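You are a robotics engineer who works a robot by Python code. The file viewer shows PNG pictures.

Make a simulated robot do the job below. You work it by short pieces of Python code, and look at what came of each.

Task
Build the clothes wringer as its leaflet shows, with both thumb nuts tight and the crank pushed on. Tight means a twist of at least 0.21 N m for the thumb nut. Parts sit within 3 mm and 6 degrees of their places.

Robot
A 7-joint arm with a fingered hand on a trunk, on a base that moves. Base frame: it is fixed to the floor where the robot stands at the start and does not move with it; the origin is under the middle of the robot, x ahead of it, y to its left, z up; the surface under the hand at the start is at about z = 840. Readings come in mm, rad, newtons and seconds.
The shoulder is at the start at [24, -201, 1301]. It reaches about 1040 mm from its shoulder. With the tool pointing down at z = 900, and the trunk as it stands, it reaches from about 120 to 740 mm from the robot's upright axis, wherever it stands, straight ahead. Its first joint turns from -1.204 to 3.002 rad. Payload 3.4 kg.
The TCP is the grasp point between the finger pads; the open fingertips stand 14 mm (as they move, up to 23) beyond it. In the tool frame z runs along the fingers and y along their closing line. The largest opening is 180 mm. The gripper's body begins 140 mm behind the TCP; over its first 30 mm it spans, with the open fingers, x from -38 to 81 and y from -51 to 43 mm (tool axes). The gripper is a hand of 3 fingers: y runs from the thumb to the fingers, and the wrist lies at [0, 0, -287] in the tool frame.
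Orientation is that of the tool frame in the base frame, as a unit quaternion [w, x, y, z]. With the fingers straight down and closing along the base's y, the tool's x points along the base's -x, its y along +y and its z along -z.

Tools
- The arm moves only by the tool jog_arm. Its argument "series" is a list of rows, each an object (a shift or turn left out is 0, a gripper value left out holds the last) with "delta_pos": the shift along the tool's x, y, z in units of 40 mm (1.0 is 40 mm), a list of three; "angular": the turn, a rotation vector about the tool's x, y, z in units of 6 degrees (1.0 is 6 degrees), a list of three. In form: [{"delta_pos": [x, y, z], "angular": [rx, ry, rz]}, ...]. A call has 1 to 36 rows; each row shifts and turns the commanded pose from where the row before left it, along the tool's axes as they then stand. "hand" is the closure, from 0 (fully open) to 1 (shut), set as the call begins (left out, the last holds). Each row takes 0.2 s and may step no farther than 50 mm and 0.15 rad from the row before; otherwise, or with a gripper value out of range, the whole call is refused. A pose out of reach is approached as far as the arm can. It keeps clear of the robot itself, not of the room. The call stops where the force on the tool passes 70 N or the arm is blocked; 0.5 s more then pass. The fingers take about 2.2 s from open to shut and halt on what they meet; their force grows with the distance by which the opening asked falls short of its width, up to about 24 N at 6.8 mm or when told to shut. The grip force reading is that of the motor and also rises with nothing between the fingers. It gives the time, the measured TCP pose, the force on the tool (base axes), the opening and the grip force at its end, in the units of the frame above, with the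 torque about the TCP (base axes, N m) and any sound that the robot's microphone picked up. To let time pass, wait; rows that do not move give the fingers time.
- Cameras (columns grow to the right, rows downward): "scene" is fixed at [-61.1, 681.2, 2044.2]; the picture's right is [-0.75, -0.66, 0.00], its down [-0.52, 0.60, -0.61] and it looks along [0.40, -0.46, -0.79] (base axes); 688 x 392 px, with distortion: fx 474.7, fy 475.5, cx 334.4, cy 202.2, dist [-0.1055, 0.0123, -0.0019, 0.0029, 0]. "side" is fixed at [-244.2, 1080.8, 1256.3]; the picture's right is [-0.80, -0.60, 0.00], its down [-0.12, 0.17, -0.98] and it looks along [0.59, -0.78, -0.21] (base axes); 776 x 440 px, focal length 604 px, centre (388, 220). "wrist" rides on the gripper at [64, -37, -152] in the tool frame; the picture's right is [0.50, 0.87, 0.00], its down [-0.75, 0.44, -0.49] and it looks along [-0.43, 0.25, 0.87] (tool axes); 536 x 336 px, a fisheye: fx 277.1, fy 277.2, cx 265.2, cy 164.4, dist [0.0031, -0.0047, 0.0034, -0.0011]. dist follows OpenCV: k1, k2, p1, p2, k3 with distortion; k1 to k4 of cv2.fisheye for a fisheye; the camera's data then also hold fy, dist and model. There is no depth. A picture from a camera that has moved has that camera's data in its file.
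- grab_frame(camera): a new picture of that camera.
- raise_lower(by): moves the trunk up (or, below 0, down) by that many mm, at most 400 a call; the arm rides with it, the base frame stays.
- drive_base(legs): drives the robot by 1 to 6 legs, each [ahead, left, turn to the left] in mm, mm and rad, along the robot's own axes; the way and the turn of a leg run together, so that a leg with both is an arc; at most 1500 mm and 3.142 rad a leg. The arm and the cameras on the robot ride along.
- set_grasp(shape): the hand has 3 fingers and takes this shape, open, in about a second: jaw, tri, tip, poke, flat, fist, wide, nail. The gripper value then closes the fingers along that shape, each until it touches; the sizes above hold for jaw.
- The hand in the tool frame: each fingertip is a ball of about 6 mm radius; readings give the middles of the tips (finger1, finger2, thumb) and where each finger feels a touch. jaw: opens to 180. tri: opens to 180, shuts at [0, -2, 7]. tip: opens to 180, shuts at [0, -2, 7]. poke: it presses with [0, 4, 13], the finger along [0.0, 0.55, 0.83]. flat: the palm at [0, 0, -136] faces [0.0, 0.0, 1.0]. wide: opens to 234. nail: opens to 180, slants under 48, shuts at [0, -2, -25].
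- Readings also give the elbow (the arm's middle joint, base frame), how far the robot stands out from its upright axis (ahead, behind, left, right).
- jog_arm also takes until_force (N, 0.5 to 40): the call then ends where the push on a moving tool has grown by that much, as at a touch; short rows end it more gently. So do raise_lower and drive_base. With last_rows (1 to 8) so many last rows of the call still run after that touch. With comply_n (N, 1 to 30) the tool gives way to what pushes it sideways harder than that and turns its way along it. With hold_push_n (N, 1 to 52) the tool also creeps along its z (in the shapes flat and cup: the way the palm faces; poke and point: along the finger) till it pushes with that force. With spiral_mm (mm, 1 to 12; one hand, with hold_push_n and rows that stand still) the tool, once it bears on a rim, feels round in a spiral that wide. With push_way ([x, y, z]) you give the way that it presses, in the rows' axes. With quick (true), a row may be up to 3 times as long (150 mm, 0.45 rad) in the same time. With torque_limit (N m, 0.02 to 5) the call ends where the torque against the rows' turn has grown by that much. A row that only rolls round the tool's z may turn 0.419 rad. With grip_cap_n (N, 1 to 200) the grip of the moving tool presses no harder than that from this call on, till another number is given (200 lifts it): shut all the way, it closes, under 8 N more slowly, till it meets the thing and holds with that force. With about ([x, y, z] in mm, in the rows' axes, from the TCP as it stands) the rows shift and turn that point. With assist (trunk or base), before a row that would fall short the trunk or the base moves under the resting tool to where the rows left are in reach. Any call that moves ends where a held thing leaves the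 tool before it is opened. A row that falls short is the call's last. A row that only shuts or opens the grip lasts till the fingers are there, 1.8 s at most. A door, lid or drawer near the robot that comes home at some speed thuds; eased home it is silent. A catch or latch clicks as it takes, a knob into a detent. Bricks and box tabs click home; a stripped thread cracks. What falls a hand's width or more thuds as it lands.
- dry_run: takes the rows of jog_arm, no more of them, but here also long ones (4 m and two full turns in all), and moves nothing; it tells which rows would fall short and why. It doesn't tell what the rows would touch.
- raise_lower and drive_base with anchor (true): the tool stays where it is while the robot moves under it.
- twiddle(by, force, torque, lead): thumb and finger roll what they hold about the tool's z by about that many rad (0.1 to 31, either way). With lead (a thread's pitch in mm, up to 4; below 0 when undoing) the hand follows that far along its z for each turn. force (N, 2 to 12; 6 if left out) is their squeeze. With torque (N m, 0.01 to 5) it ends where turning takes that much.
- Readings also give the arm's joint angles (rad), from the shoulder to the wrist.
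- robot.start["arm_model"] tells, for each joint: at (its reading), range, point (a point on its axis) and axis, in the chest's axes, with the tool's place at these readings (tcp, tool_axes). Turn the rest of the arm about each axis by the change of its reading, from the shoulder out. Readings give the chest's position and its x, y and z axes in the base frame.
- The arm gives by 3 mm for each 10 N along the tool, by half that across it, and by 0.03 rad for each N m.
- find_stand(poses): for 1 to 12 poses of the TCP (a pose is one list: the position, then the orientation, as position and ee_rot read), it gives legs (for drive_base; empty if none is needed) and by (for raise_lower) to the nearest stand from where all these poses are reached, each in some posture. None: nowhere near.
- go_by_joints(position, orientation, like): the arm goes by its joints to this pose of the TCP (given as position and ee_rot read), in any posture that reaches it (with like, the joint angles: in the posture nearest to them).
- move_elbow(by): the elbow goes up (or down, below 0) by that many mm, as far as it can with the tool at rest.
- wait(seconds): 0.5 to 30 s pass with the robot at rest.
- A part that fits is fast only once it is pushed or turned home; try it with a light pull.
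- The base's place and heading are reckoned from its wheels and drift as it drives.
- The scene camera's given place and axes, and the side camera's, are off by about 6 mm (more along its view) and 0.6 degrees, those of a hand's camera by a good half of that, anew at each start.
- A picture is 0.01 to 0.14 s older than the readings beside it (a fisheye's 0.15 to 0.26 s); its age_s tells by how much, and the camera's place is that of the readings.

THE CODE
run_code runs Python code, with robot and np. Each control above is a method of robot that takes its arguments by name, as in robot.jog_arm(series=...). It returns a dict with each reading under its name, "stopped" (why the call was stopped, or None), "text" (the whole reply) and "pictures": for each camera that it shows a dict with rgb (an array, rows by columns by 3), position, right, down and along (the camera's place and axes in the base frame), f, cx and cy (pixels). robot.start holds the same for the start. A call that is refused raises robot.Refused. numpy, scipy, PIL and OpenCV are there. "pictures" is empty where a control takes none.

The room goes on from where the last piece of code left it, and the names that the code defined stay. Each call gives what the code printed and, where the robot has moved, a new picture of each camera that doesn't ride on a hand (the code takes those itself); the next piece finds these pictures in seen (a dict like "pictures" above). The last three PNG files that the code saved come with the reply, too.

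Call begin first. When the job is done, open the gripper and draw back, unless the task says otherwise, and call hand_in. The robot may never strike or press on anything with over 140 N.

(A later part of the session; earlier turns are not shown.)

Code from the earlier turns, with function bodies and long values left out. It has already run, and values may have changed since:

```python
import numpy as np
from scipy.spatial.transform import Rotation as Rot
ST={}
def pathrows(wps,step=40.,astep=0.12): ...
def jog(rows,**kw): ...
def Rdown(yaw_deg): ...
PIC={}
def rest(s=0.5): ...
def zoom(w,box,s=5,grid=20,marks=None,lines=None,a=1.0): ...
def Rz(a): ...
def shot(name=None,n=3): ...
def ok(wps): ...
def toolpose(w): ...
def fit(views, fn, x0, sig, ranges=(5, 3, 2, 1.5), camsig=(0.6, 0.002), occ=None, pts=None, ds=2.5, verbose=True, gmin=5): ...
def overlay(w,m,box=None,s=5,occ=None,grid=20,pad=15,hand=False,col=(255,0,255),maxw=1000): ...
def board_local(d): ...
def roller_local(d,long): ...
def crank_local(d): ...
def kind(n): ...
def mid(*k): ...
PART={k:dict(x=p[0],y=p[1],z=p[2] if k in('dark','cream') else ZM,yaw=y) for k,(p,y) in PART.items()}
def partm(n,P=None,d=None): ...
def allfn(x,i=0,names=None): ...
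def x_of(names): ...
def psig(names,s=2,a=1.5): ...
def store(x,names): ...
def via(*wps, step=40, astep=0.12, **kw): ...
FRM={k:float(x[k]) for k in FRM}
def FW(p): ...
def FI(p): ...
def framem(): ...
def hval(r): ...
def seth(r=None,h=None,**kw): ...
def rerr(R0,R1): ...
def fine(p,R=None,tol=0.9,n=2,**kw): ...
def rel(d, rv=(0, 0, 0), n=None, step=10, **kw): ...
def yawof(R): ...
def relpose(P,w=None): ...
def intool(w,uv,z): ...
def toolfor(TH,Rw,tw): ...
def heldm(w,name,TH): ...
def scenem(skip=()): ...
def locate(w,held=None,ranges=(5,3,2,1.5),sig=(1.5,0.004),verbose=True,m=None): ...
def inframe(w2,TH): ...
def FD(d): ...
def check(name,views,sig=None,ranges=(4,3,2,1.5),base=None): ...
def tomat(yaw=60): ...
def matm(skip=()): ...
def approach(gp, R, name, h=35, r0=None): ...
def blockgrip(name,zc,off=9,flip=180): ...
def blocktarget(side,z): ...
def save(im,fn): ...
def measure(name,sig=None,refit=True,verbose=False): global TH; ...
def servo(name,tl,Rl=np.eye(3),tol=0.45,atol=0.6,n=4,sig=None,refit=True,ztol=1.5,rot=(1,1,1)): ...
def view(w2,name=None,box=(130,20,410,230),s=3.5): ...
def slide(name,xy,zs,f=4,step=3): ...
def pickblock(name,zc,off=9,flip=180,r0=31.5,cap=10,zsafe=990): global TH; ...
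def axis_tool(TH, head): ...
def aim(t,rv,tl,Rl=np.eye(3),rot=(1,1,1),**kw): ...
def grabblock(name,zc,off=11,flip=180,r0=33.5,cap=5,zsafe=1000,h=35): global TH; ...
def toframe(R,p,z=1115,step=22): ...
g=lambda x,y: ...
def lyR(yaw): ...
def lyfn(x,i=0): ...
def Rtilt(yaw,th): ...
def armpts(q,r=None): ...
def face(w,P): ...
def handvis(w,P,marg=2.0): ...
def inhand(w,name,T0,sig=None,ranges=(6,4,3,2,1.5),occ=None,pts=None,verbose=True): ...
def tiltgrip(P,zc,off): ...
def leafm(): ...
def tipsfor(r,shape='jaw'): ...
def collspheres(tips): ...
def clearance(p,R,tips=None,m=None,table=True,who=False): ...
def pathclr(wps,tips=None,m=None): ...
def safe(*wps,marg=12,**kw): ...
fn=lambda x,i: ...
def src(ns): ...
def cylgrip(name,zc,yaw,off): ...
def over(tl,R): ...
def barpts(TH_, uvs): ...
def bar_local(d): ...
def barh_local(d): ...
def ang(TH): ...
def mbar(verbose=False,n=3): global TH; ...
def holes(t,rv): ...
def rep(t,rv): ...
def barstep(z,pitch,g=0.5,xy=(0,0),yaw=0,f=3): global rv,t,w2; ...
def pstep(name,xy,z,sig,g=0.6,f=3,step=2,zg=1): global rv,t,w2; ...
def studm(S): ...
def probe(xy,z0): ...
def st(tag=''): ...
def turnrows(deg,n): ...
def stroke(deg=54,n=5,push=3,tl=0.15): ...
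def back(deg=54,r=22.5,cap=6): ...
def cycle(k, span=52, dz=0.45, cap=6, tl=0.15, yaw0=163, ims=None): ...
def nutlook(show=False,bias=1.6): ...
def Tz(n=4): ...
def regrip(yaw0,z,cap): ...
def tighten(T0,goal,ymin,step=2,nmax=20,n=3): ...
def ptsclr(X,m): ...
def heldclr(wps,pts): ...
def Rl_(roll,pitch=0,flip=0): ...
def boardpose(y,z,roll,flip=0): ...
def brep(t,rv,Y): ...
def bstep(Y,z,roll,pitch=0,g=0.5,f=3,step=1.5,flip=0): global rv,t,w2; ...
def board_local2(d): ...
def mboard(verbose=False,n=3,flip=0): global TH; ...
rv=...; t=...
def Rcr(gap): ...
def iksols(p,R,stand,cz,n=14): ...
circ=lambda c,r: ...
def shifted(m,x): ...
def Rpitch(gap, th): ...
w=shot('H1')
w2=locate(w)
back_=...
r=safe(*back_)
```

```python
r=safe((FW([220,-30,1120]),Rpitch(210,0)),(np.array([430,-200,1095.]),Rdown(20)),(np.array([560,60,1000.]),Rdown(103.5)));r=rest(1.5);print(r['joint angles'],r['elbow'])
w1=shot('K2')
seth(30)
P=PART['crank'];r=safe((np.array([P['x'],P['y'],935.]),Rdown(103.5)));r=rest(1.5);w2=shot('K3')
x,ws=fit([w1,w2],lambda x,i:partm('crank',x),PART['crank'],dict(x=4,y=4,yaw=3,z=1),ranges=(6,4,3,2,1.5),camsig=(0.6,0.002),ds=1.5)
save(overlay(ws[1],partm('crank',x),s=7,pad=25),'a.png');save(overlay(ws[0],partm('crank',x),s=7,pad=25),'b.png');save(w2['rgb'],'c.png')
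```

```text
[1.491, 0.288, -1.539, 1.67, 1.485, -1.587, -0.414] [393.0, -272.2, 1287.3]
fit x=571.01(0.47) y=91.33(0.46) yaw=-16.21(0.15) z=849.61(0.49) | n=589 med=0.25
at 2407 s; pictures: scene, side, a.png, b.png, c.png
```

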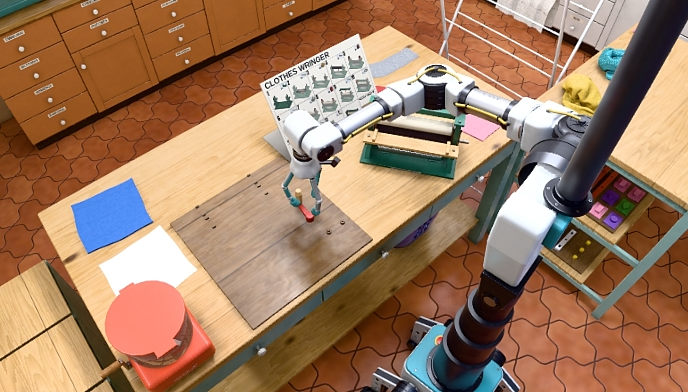

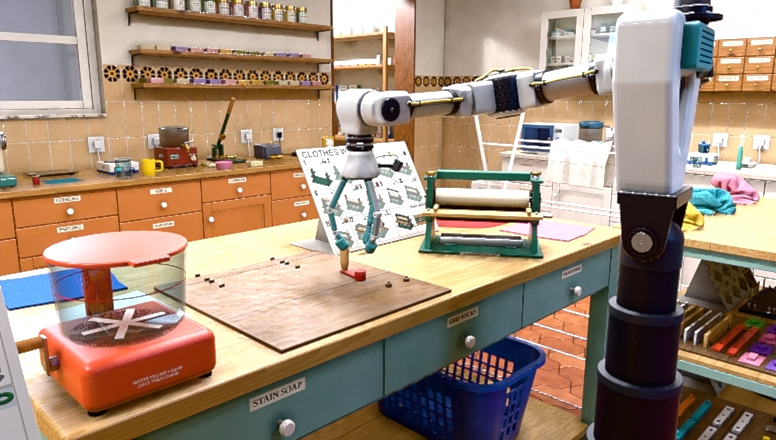

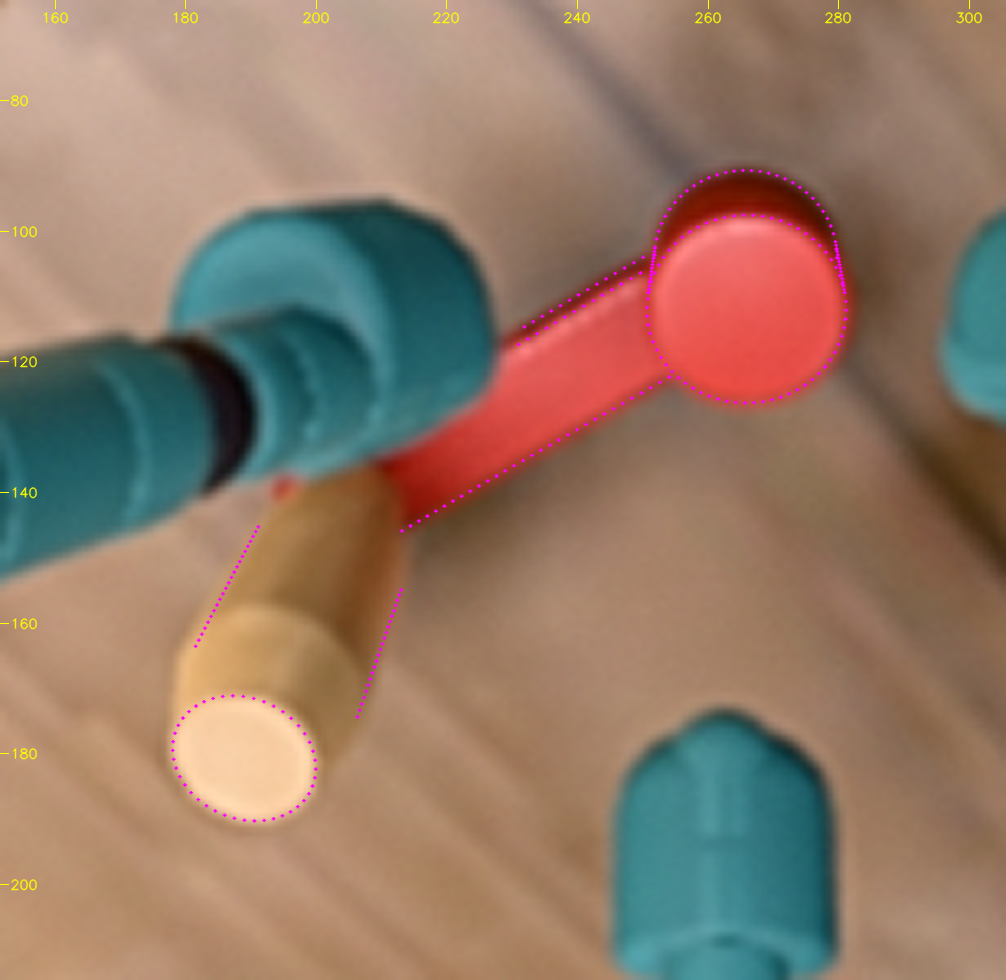

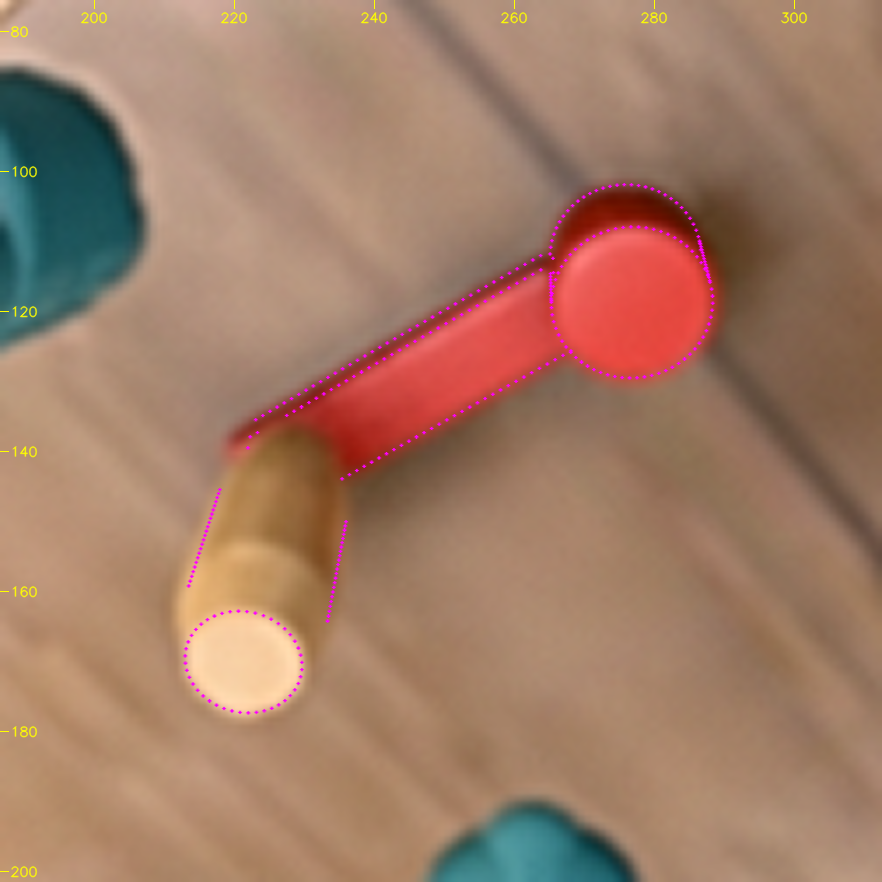

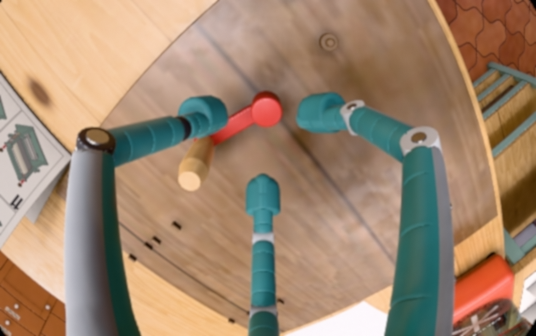

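```python
PART['crank']=x
yw=x['yaw']+120
gp,Rg=cylgrip('crank',13.5,yw,0.7)
seth(27)
fine(gp+[0,0,25],Rg);rest(1)
def crk():
    w=shot('ck');T,m=inhand(w,'crank',relpose(PART['crank'],w),sig=dict(x=2,y=2,z=0.7,a=0.3,b=0.3,c=1),ranges=(4,3,2,1.5));return T,m,w
T,m,w=crk();print(T[1],np.degrees(np.arctan2(T[0][1,0],T[0][0,0])))
d=ST['R']@(T[1]-[0,-0.7,20.5]);print('way',d)
r=rel(d*[0.7,0.7,1],step=5,until_force=3);rest(1);st()
T,m,w=crk();print(T[1],np.degrees(np.arctan2(T[0][1,0],T[0][0,0])))
save(overlay(w,m,s=5,pad=40),'a.png')
```

```text
fit x=0.67(0.19) y=0.61(0.12) z=0.02(0.26) a=0.13(0.18) b=0.11(0.25) c=-0.02(0.19) | n=193 med=0.29
[ 0.41 -1.59 45.25] -150.03959836725616
way [ -0.1   -0.85 -24.75]
 z 869.3 xy [-255.6 -363.8] yaw 103.8 F [0.0, -0.8, 0.0] [0.0, -0.04, -0.03] T [0.0, 0.03, 0.04] w 42.0 ff 0.0  
fit x=-0.50(0.18) y=1.59(0.09) z=-0.45(0.22) a=0.18(0.15) b=0.11(0.24) c=0.10(0.17) | n=225 med=0.26
[-0.5  -0.83 21.12] -149.87661400030993
at 2415 s; pictures: scene, side, a.png
```

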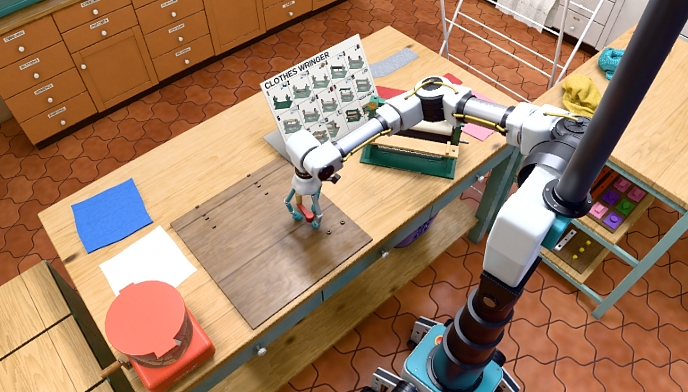

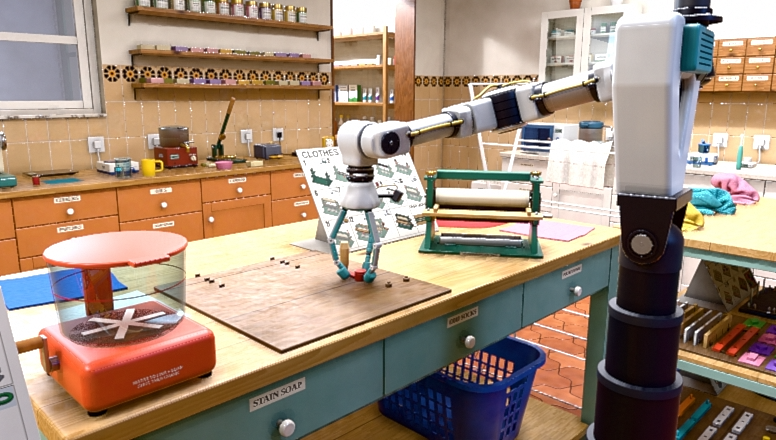

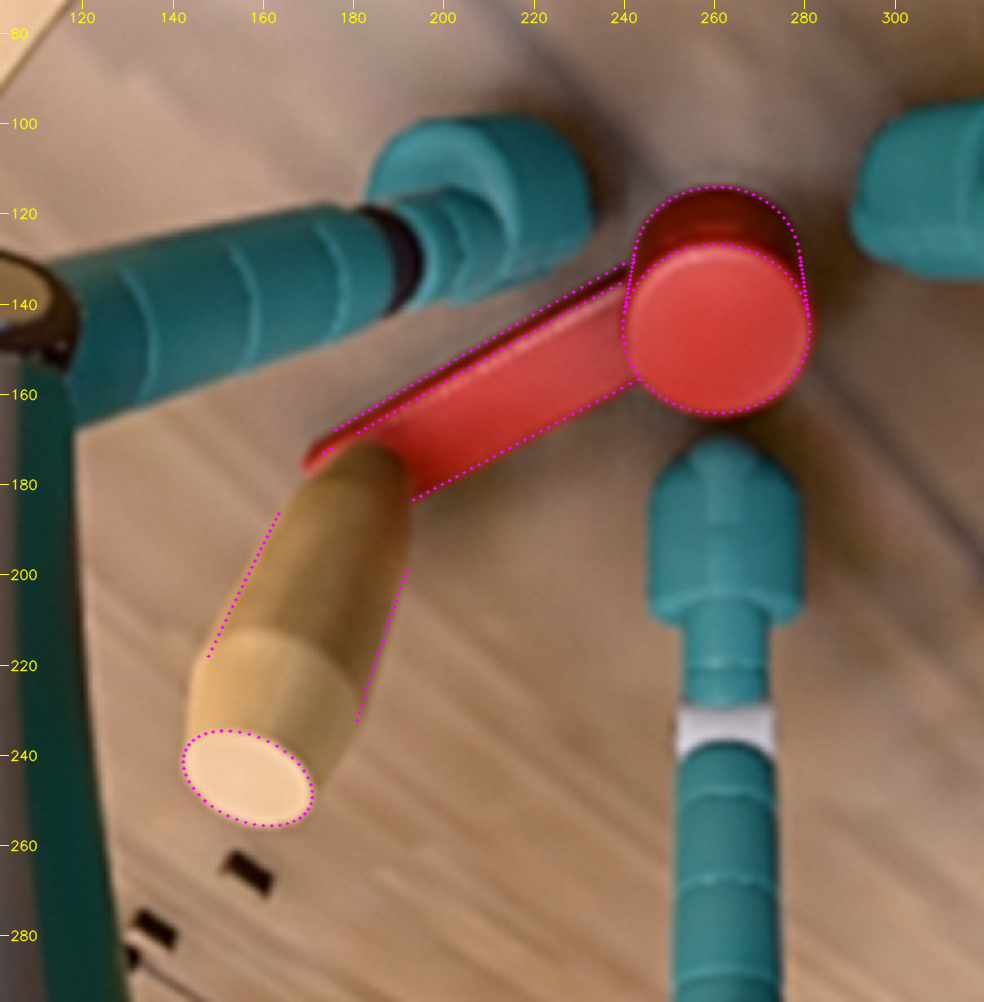

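```python
r=jog([{}],hand=1.0,grip_cap_n=5);r=rest(1);st('5N');print(r['fingertips'],[l for l in r['text'].split('\n') if 'touch' in l])
r=jog([{}]*3,hand=1.0,grip_cap_n=20);r=rest(1);st('20N');print(r['fingertips'])
w=shot('g');TH,m=inhand(w,'crank',T,sig=dict(x=2,y=2,z=1,a=1.5,b=1.5,c=3),ranges=(4,3,2,1.5));print(TH[1],TH[0][:,2],np.degrees(np.arctan2(TH[0][1,0],TH[0][0,0])))
r=rel([0,0,15],step=3);r=rest(1);st('up')
w=shot('g2');TH,m=inhand(w,'crank',TH,sig=dict(x=2,y=2,z=1,a=3,b=3,c=3),ranges=(6,4,3,2,1.5));print(TH[1],TH[0][:,2],np.degrees(np.arctan2(TH[0][1,0],TH[0][0,0])))
save(overlay(w,m,s=5,pad=40),'a.png')
```

```text
5N z 869.1 xy [-255.7 -363.9] yaw 103.8 F [0.5, -0.5, 0.1] [0.21, 0.15, 0.12] T [0.0, 0.01, 0.02] w 21.5 ff 5.0  
[[15.5, 8.8, 7.1], [-15.4, 9.2, 7.1], [0.5, -16.3, 6.9]] ['touch: [[10.7, 7.1, 6.9], [-10.9, 5.6, 7.3], [-0.8, -12.4, 7.6]]']
20N z 869.0 xy [-255.8 -363.9] yaw 103.8 F [0.1, 0.1, -0.6] [0.2, 0.21, -0.27] T [0.02, 0.02, 0.02] w 22.2 ff 19.8  
[[12.8, 7.6, 5.8], [-14.0, 8.9, 7.0], [0.9, -14.0, 6.6]]
fit x=-1.01(0.27) y=2.39(0.14) z=-0.90(0.29) a=1.13(0.26) b=1.32(0.45) c=3.15(0.29) | n=140 med=0.26
[-1.52  1.56 20.22] [-0.03  0.03 -1.  ] -146.71867674310732
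up z 886.5 xy [-255.7 -364.7] yaw 103.8 F [0.3, 0.1, -2.4] [-0.14, -0.08, -1.18] T [-0.01, 0.03, 0.01] w 21.9 ff 20.2  
fit x=0.26(0.32) y=0.48(0.14) z=-0.11(0.35) a=-2.24(0.31) b=2.84(0.49) c=2.36(0.31) | n=125 med=0.18
[-1.26  2.04 20.1 ] [-0.08 -0.02 -1.  ] -144.3710519660145
at 2423 s; pictures: scene, side, a.png
```

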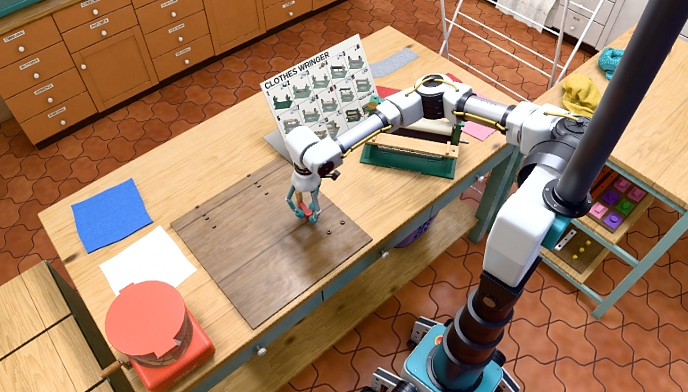

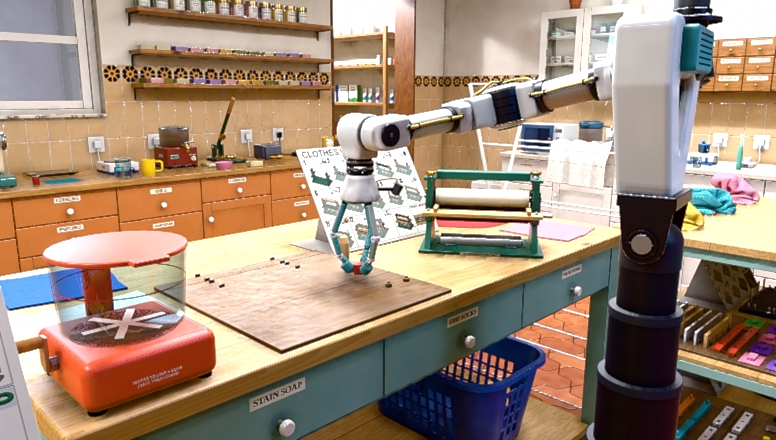

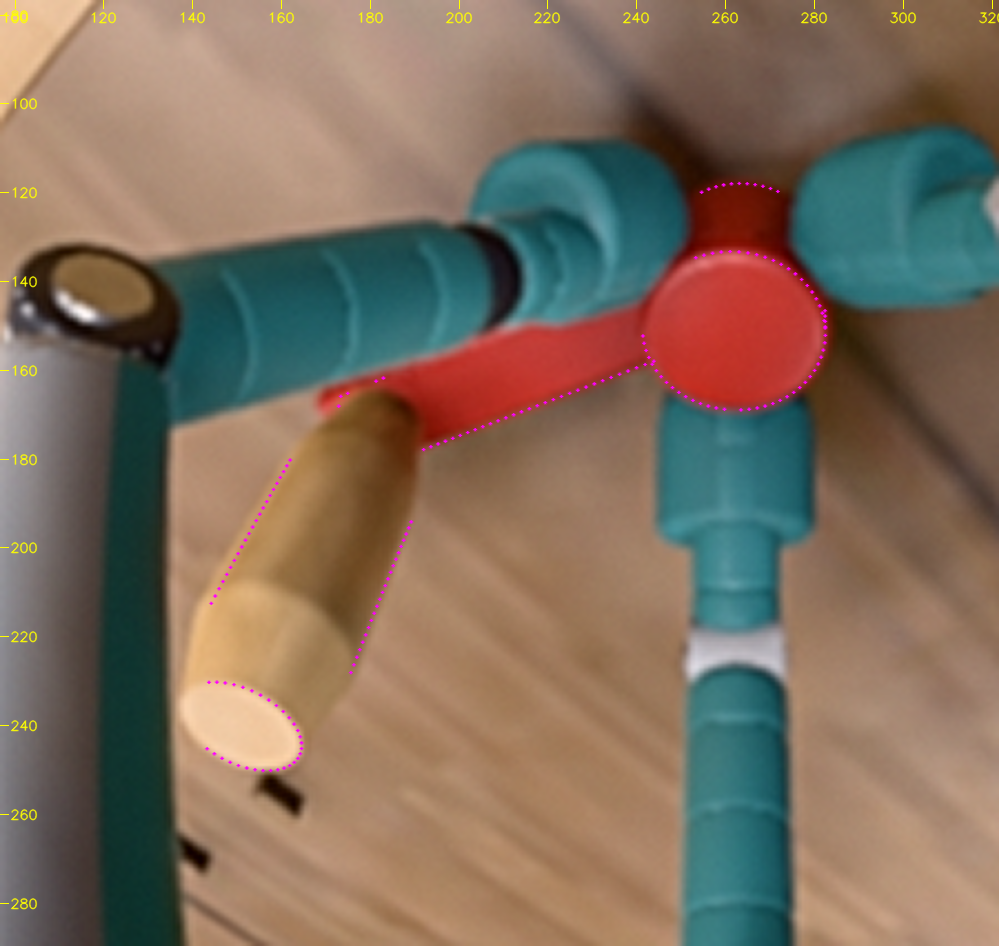

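```python
def rep2(): 
    return 'TH %s axis tilt %s deg, arm %.1f'%(TH[1].round(2),np.degrees(TH[0][:2,2]).round(2),np.degrees(np.arctan2(TH[0][1,0],TH[0][0,0])))
for i in range(3):
    r=rest(2.5);w=shot('g2');TH,m=inhand(w,'crank',TH,sig=dict(x=2,y=2,z=1,a=3,b=3,c=3),ranges=(5,3,2,1.5),verbose=False);print(rep2(),r['fingertips'],r['touch'],r['finger_force'],r['mean force'])
save(overlay(w,m,s=5,pad=40),'a.png')
```

```text
TH [-1.15  2.19 20.12] axis tilt [-3.58 -0.71] deg, arm -145.4 [[13.4, 8.9, 6.8], [-15.5, 8.6, 7.6], [0.9, -14.0, 6.6]] [[10.1, 7.8, 6.1], [-12.6, 6.8, 5.8], [-0.9, -10.0, 6.0]] 20.0 [0.1, -0.02, -1.35]
TH [-0.94  2.24 19.97] axis tilt [-2.38 -2.44] deg, arm -146.5 [[12.2, 7.5, 6.0], [-14.4, 8.9, 6.8], [0.2, -14.2, 7.5]] [[10.1, 8.8, 5.4], [-11.5, 6.6, 5.7], [-1.0, -11.0, 6.2]] 19.6 [-0.01, -0.06, -1.55]
TH [-1.15  2.27 20.06] axis tilt [-2.41 -2.54] deg, arm -145.4 [[13.4, 8.9, 5.9], [-14.8, 8.2, 6.8], [0.2, -14.2, 7.5]] [[9.6, 8.0, 6.1], [-11.7, 6.9, 5.8], [-1.1, -11.6, 5.7]] 20.0 [-0.1, 0.04, -1.45]
at 2432 s; pictures: scene, side, a.png
```

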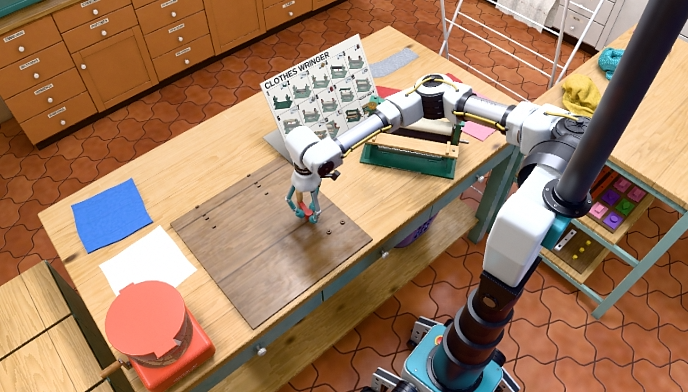

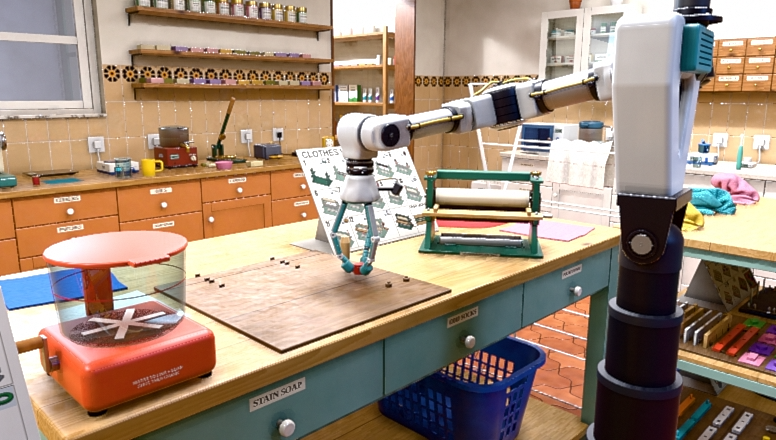

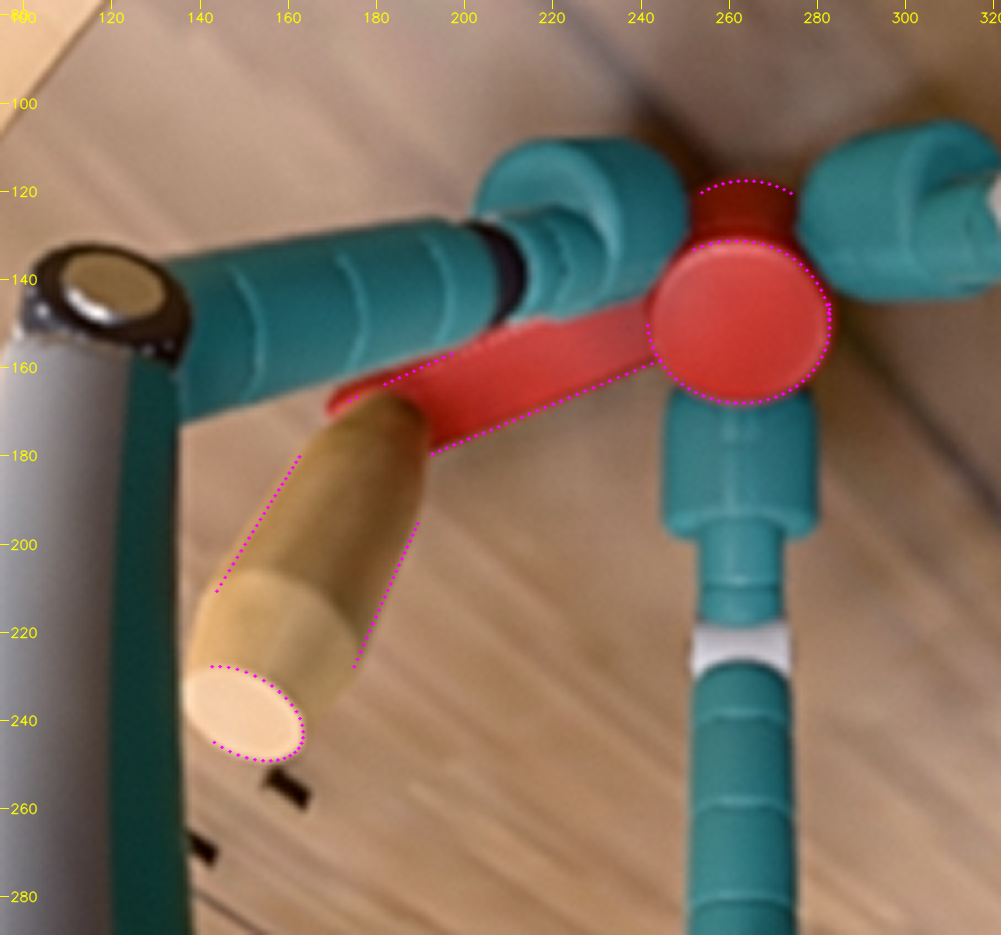

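```python
def jit(n=6):
    A=[]
    for i in range(n): r=rest(0.5);A.append(np.r_[np.ravel(r['fingertips']),r['finger_force']])
    A=np.array(A);print(A.mean(0).round(1),'sd',A.std(0).round(2))
jit()
r=jog([{}]*2,hand=1.0,grip_cap_n=13);rest(1);jit()
for i in range(3):
    r=rest(1);w=shot('g2');TH,m=inhand(w,'crank',TH,sig=dict(x=2,y=2,z=1,a=3,b=3,c=3),ranges=(5,3,2,1.5),verbose=False);print(rep2())
```

```text
[ 13.4   8.9   5.9 -14.3   8.8   6.4   0.5 -14.3   6.5  19.8] sd [0.   0.   0.   0.   0.   0.   0.19 0.05 0.71 0.32]
[ 12.    8.6   6.9 -16.1   9.5   5.1   0.5 -14.3   6.4  13.2] sd [0.   0.   0.   0.   0.   0.   0.15 0.04 0.45 0.35]
TH [-1.25  2.85 20.3 ] axis tilt [-2.17 -1.91] deg, arm -145.8
TH [-1.27  2.91 20.36] axis tilt [-2.02 -2.51] deg, arm -145.7
TH [-1.13  2.92 20.18] axis tilt [-2.74 -2.66] deg, arm -145.5
at 2445 s; pictures: scene, side
```

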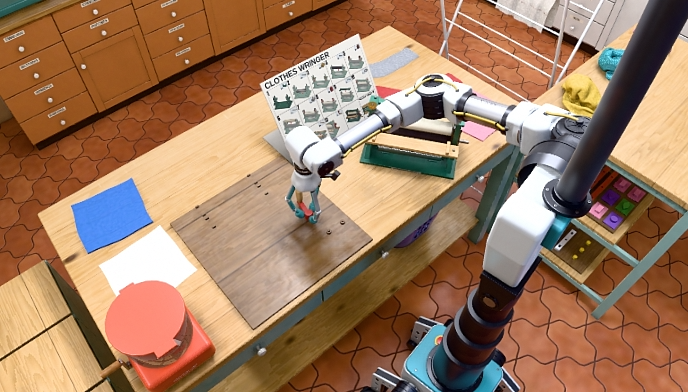

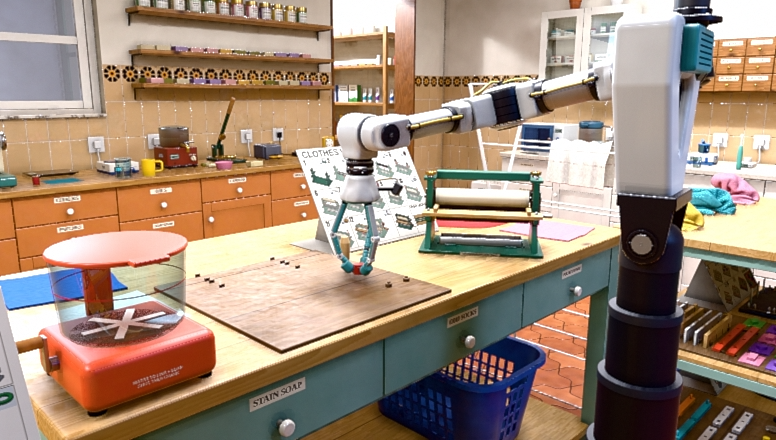

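```python
def mh(v=False):
    global TH,w,m
    w=shot('g2');TH,m=inhand(w,'crank',TH,sig=dict(x=2,y=2,z=1,a=3,b=3,c=3),ranges=(5,3,2,1.5),verbose=v);print(rep2(),ST['r']['finger_force'],ST['r']['fingertips'])
for i in range(2): r=rest(5);mh()
r=rel([0,0,20],step=10);r=via((ST['p']+[-40,-60,0],Rdown(70)),step=20,astep=0.08);rest(1);mh()
save(overlay(w,m,s=5,pad=40),'a.png')
```

```text
TH [-1.16  2.84 20.15] axis tilt [-2.95 -3.21] deg, arm -144.9 13.8 [[13.2, 9.1, 6.1], [-15.6, 8.4, 6.3], [0.3, -14.2, 6.2]]
TH [-1.07  2.98 20.15] axis tilt [-2.92 -3.14] deg, arm -145.4 13.3 [[13.2, 9.1, 6.1], [-15.6, 8.4, 6.3], [-0.5, -14.5, 5.5]]
TH [-1.56  3.1  20.41] axis tilt [-2.38 -3.27] deg, arm -144.9 13.2 [[13.2, 9.1, 6.1], [-16.0, 9.5, 6.2], [-0.3, -14.1, 6.4]]
at 2461 s; pictures: scene, side, a.png
```

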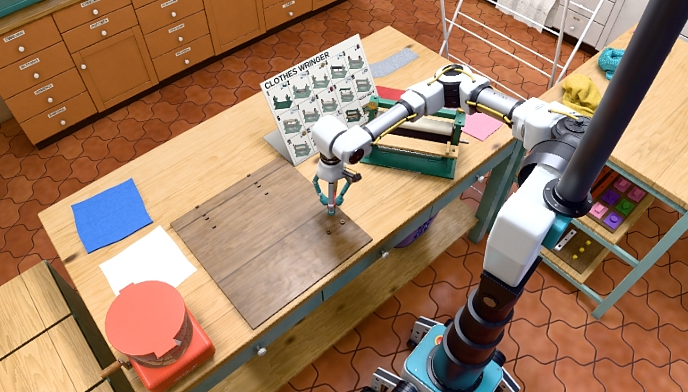

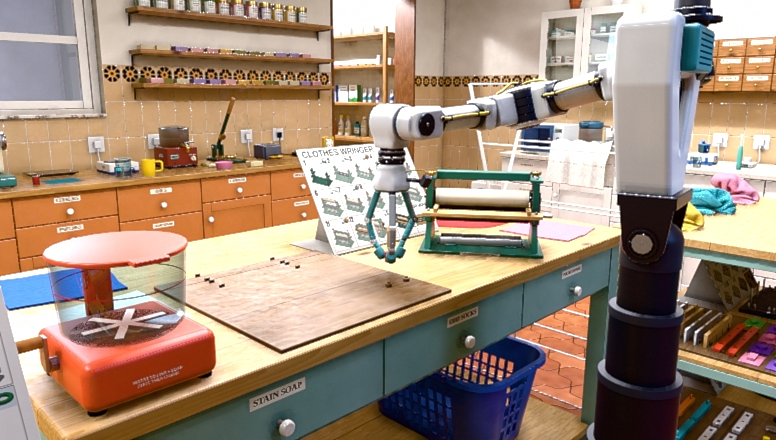

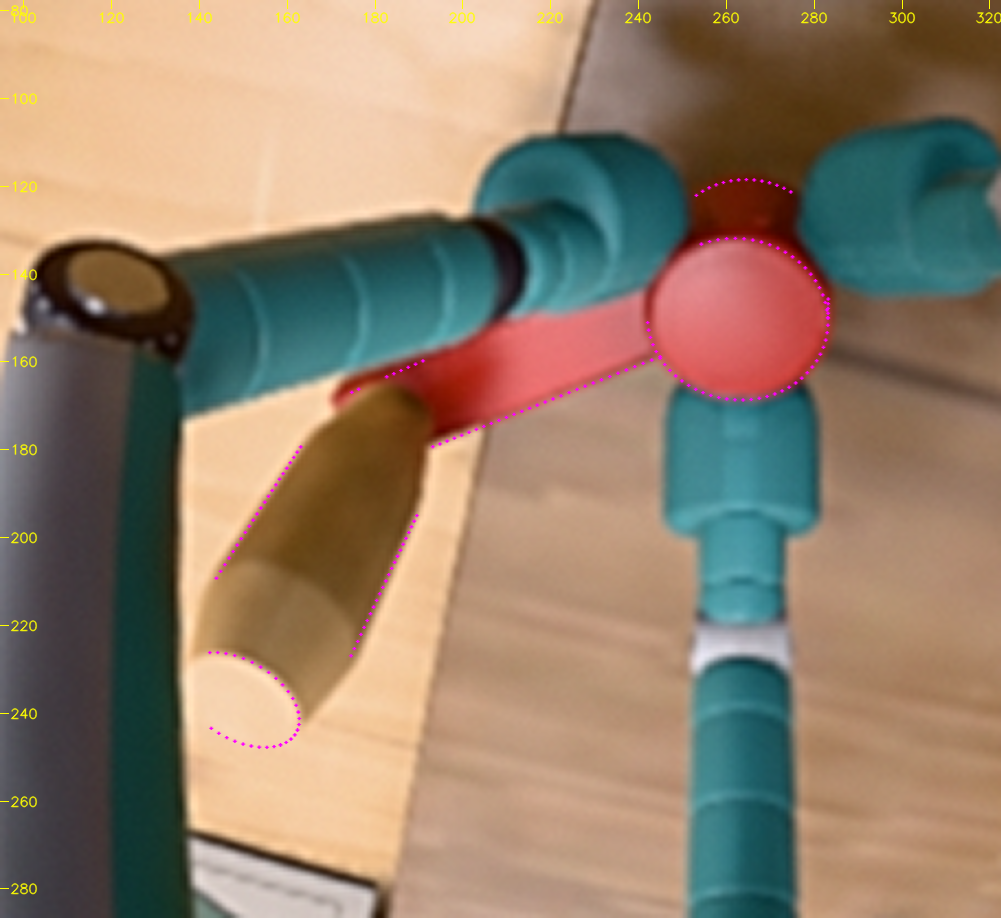

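```python
MATP=[]
cp=np.array([[x_,y_,z_] for x_ in(-12,20,50,75) for y_ in(-12,12) for z_ in(0,22)]+[[64+a,b,74] for a in(-10,10) for b in(-10,10)],float)
wpsA=[(np.array([470,-110,1000.]),Rdown(40)),(np.array([410,-230,1080.]),Rdown(5)),(FW([215,-40,1090]),Rpitch(210,0)),(FW([245,0,1080]),Rpitch(210,20)),(FW([255,0,1050]),Rpitch(210,45)),(FW([255,0,1010]),Rpitch(210,70)),(FW([250,0,975]),Rpitch(210,90))]
print(pathclr(wpsA),heldclr(wpsA,cp),len(pathrows(wpsA,step=100,astep=0.3)));good=ok(wpsA);print(good)
if good and pathclr(wpsA).min()>15 and heldclr(wpsA,cp).min()>15:
    r=via(*wpsA[:3],step=25,astep=0.08);print(r['joint angles'],r['elbow']);rest(1);mh()
```

```text
[109.94 101.11  33.37  45.71  57.48  61.26  53.38] [68.67 64.18 30.3  62.66 73.91 56.94 40.58] 16
True
[1.44, 1.756, -1.161, 2.506, 1.806, -1.717, 1.356] [-16.7, -580.9, 1321.8]
TH [-0.81  3.31 19.64] axis tilt [-3.52 -3.54] deg, arm -145.0 13.1 [[13.2, 9.1, 6.1], [-16.0, 9.5, 6.2], [0.0, -13.8, 7.2]]
at 2468 s; pictures: scene, side
```

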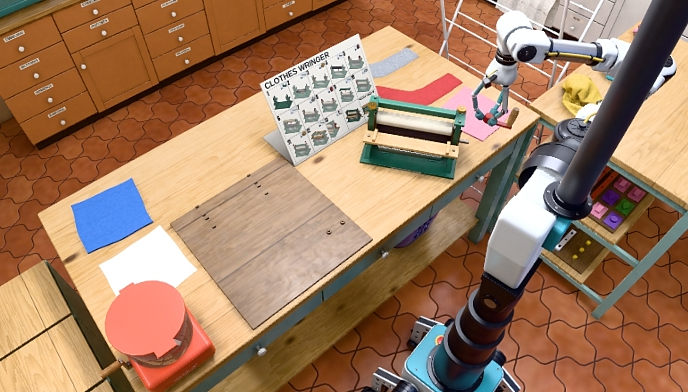

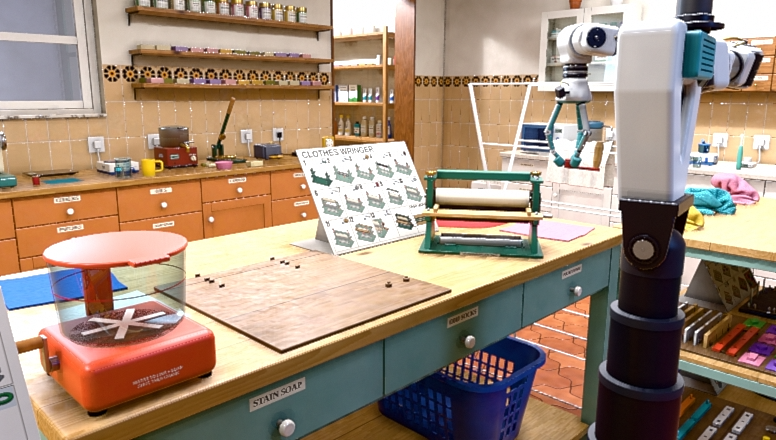

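```python
print(ok(wpsA[3:]))
r=via(*wpsA[3:],step=20,astep=0.07);r=rest(2);print(r['joint angles'],r['elbow'],r['mean force'],r['wrist_torque'])
mh(True)
w2=locate(w,('crank',TH));print(FI(toolpose(w2)[0]),FI(ST['p']),np.degrees(rerr(ST['R'],toolpose(w2)[1])))
save(view(w2,'crank',box=(120,10,380,270),s=3.8),'a.png')
```

```text
True
[2.047, 2.566, -2.288, 1.864, 2.815, -0.972, -0.871] [-247.5, -428.0, 1157.2] [0.03, 0.14, -1.47] [0.03, -0.03, -0.02]
fit x=0.22(0.29) y=-0.77(0.15) z=-0.43(0.35) a=0.04(0.33) b=0.92(0.52) c=-0.67(0.32) | n=122 med=0.26
TH [-0.59  2.54 19.21] axis tilt [-4.48 -3.45] deg, arm -145.6 13.2 [[13.2, 9.1, 6.1], [-14.4, 9.2, 5.2], [0.6, -14.1, 5.3]]
fit  | n=1707 med=0.39
[251.38  -0.35 976.32] [251.58  -0.13 976.87] [-0.26 -0.27 -0.38]
at 2476 s; pictures: scene, side, a.png
```

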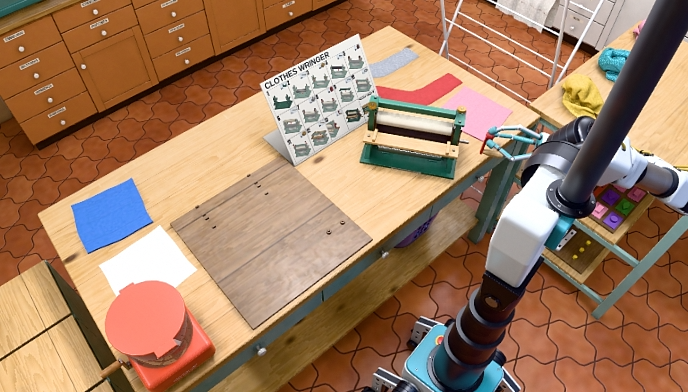

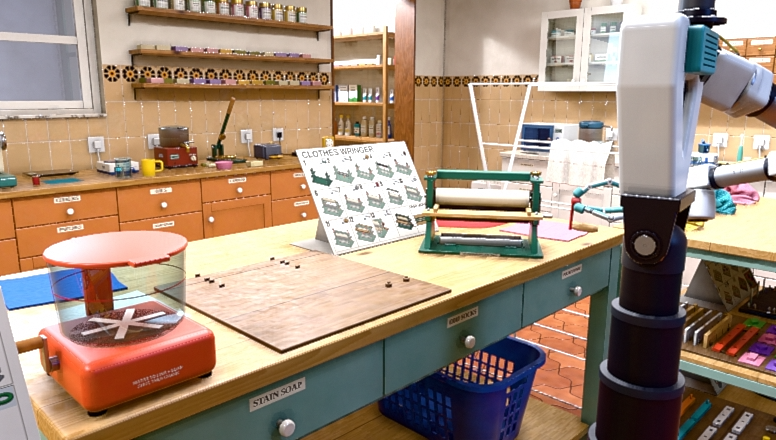

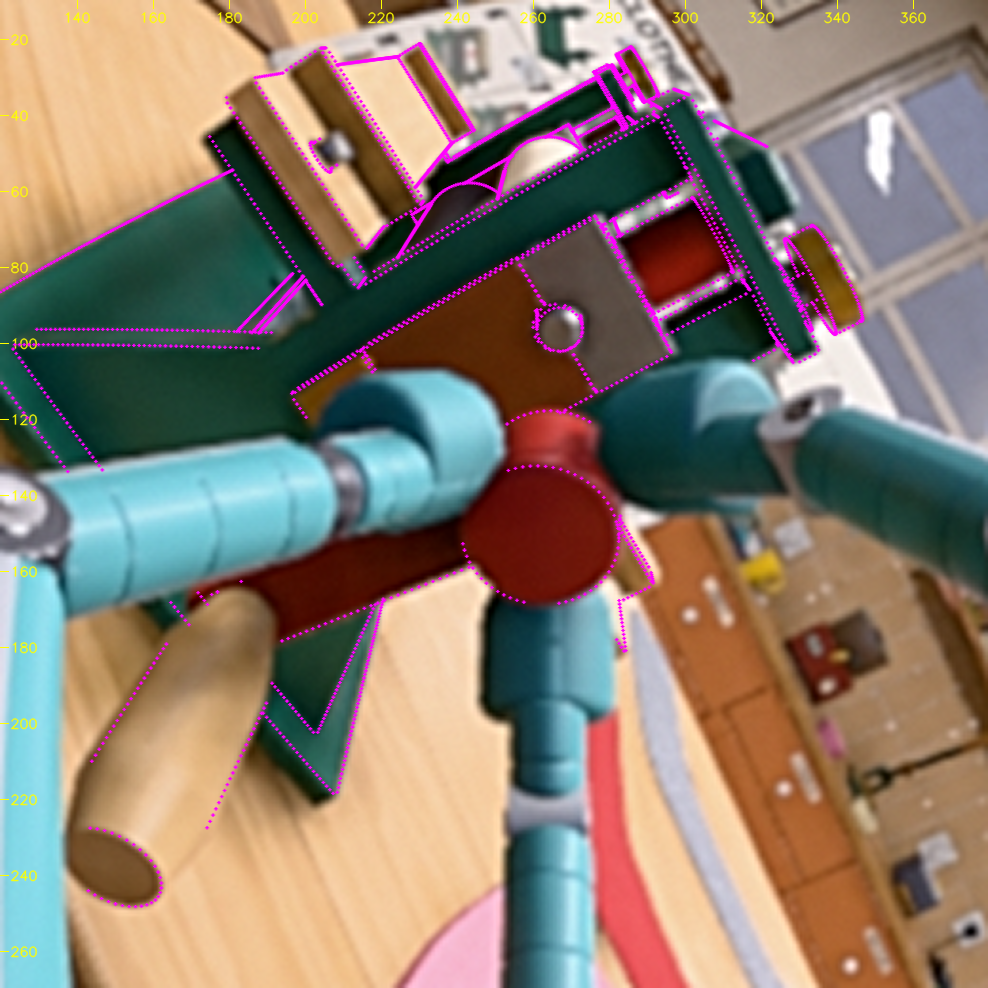

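```python
RC=np.array([[0,0,1],[0,1,0],[-1,0,0.]])
SGC=dict(x=0.7,y=0.7,z=0.4,a=1.5,b=1.5,c=1.5)
def cerr(rv): return np.degrees(Rot.from_matrix(Rot.from_rotvec(np.radians(rv)).as_matrix()@RC.T).as_rotvec())
def crep(tag=''):
    global t,rv,w2
    t,rv,w2=measure('crank',SGC);r=ST['r']
    F=r.get('mean force') or r['contact_force']
    print(tag,'mouth',t.round(2),'rot',cerr(rv).round(1),'kin',FI(ST['p']+ST['R']@TH[1]).round(1),rep2(),'F(frame)',(Rz(FRM['fyaw']).T@np.array(F)).round(1),'ff',r['finger_force'])
t,rv=inframe(w2,TH);print(t,cerr(rv))
p_,R_=toolfor(TH,Rz(FRM['fyaw'])@RC,FW([205,-0.4,937.3]))
p2_,_=toolfor(TH,Rz(FRM['fyaw'])@RC,FW([160,-0.4,937.3]))
print(FI(p_),ok([(p_,R_),(p2_,R_)]),pathclr([(p_,R_)]),heldclr([(p_,R_)],cp))
r=via((p_,R_),step=10,astep=0.04);r=rest(1.5);print(r['joint angles'],r['elbow'])
crep()
save(view(w2,'crank',box=(120,10,380,270),s=3.8),'a.png')
```

```text
[232.19   2.29 977.16] [-3.86  5.84 -0.95]
[224.23  -2.72 938.25] True [26.35] [21.28]
[2.082, 2.517, -2.368, 1.888, 2.714, -0.85, -0.909] [-230.7, -441.0, 1149.7]
 mouth [203.11   0.45 936.35] rot [-0.3 -0.  -0.1] kin [202.1   0.2 935.6] TH [-0.91  2.33 19.34] axis tilt [-4.37 -2.95] deg, arm -145.0 F(frame) [ 0.1  0.  -1.2] ff 13.3
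at 2481 s; pictures: scene, side, a.png
```

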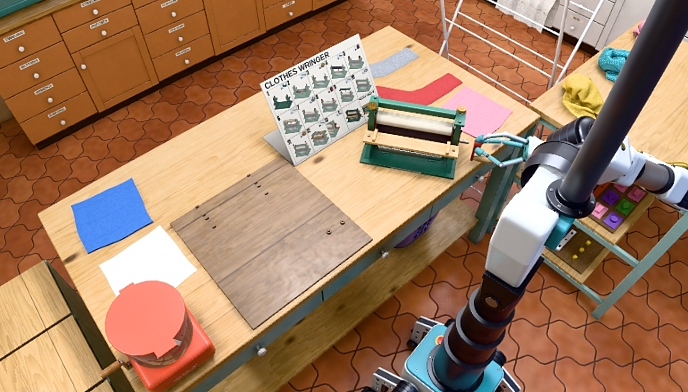

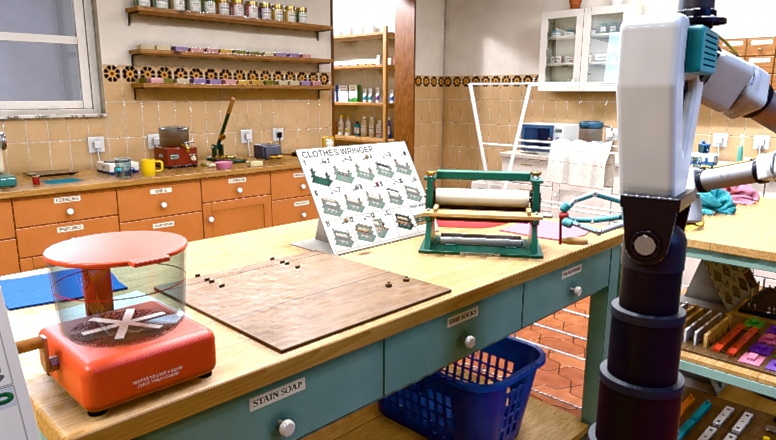

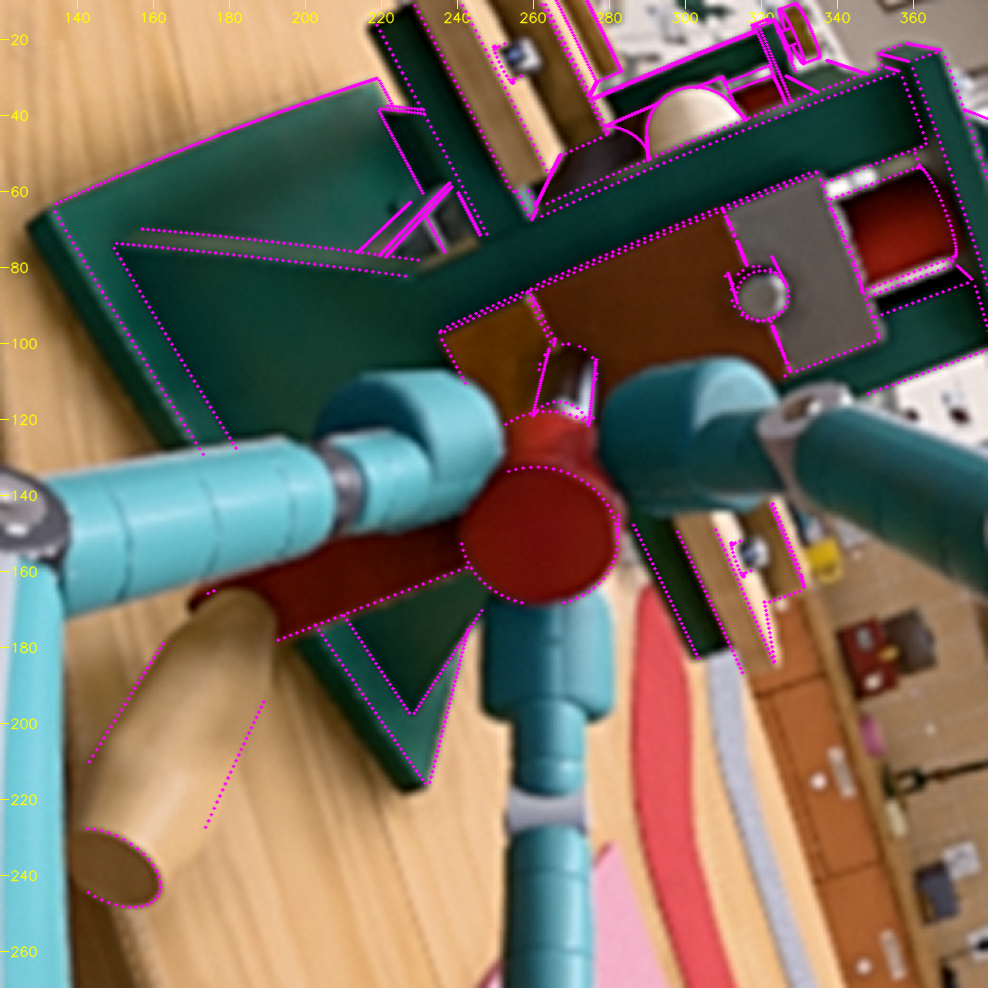

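```python
YZ=np.array([-0.4,937.3])
def cstep(X,g=0.6,f=3,step=2,tag=''):
    d=np.r_[X-t[0],(YZ-t[1:])*g]
    r=rel(FD(d),step=step,until_force=f);s=r['stopped'];snd=[l for l in r['text'].split('\n') if 'sound' in l.lower() or 'click' in l.lower()]
    F0=Rz(FRM['fyaw']).T@np.array(r['contact_force'])
    rest(1);crep(tag+(' STOP ' if s else '')+str(snd)+str(F0.round(1)));return s
cstep(193,g=0.7);cstep(188.5)
save(view(w2,'crank',box=(190,50,340,200),s=6.5),'a.png')
```

```text
[][ 0.5  0.6 -1. ] mouth [192.66  -0.08 937.1 ] rot [-0.3  0.3 -0.3] kin [192.2  -0.7 935.6] TH [-0.82  2.18 19.36] axis tilt [-4.53 -3.23] deg, arm -145.0 F(frame) [ 0.   0.2 -1.7] ff 12.8
[][ 0.1 -0.9 -0.9] mouth [188.11  -0.67 937.01] rot [-0.1  0.4 -0.4] kin [188.3  -0.2 936.8] TH [-0.81  2.14 19.4 ] axis tilt [-4.56 -3.43] deg, arm -145.2 F(frame) [-0.  -0.1 -1.5] ff 13.0
at 2487 s; pictures: scene, side, a.png
```

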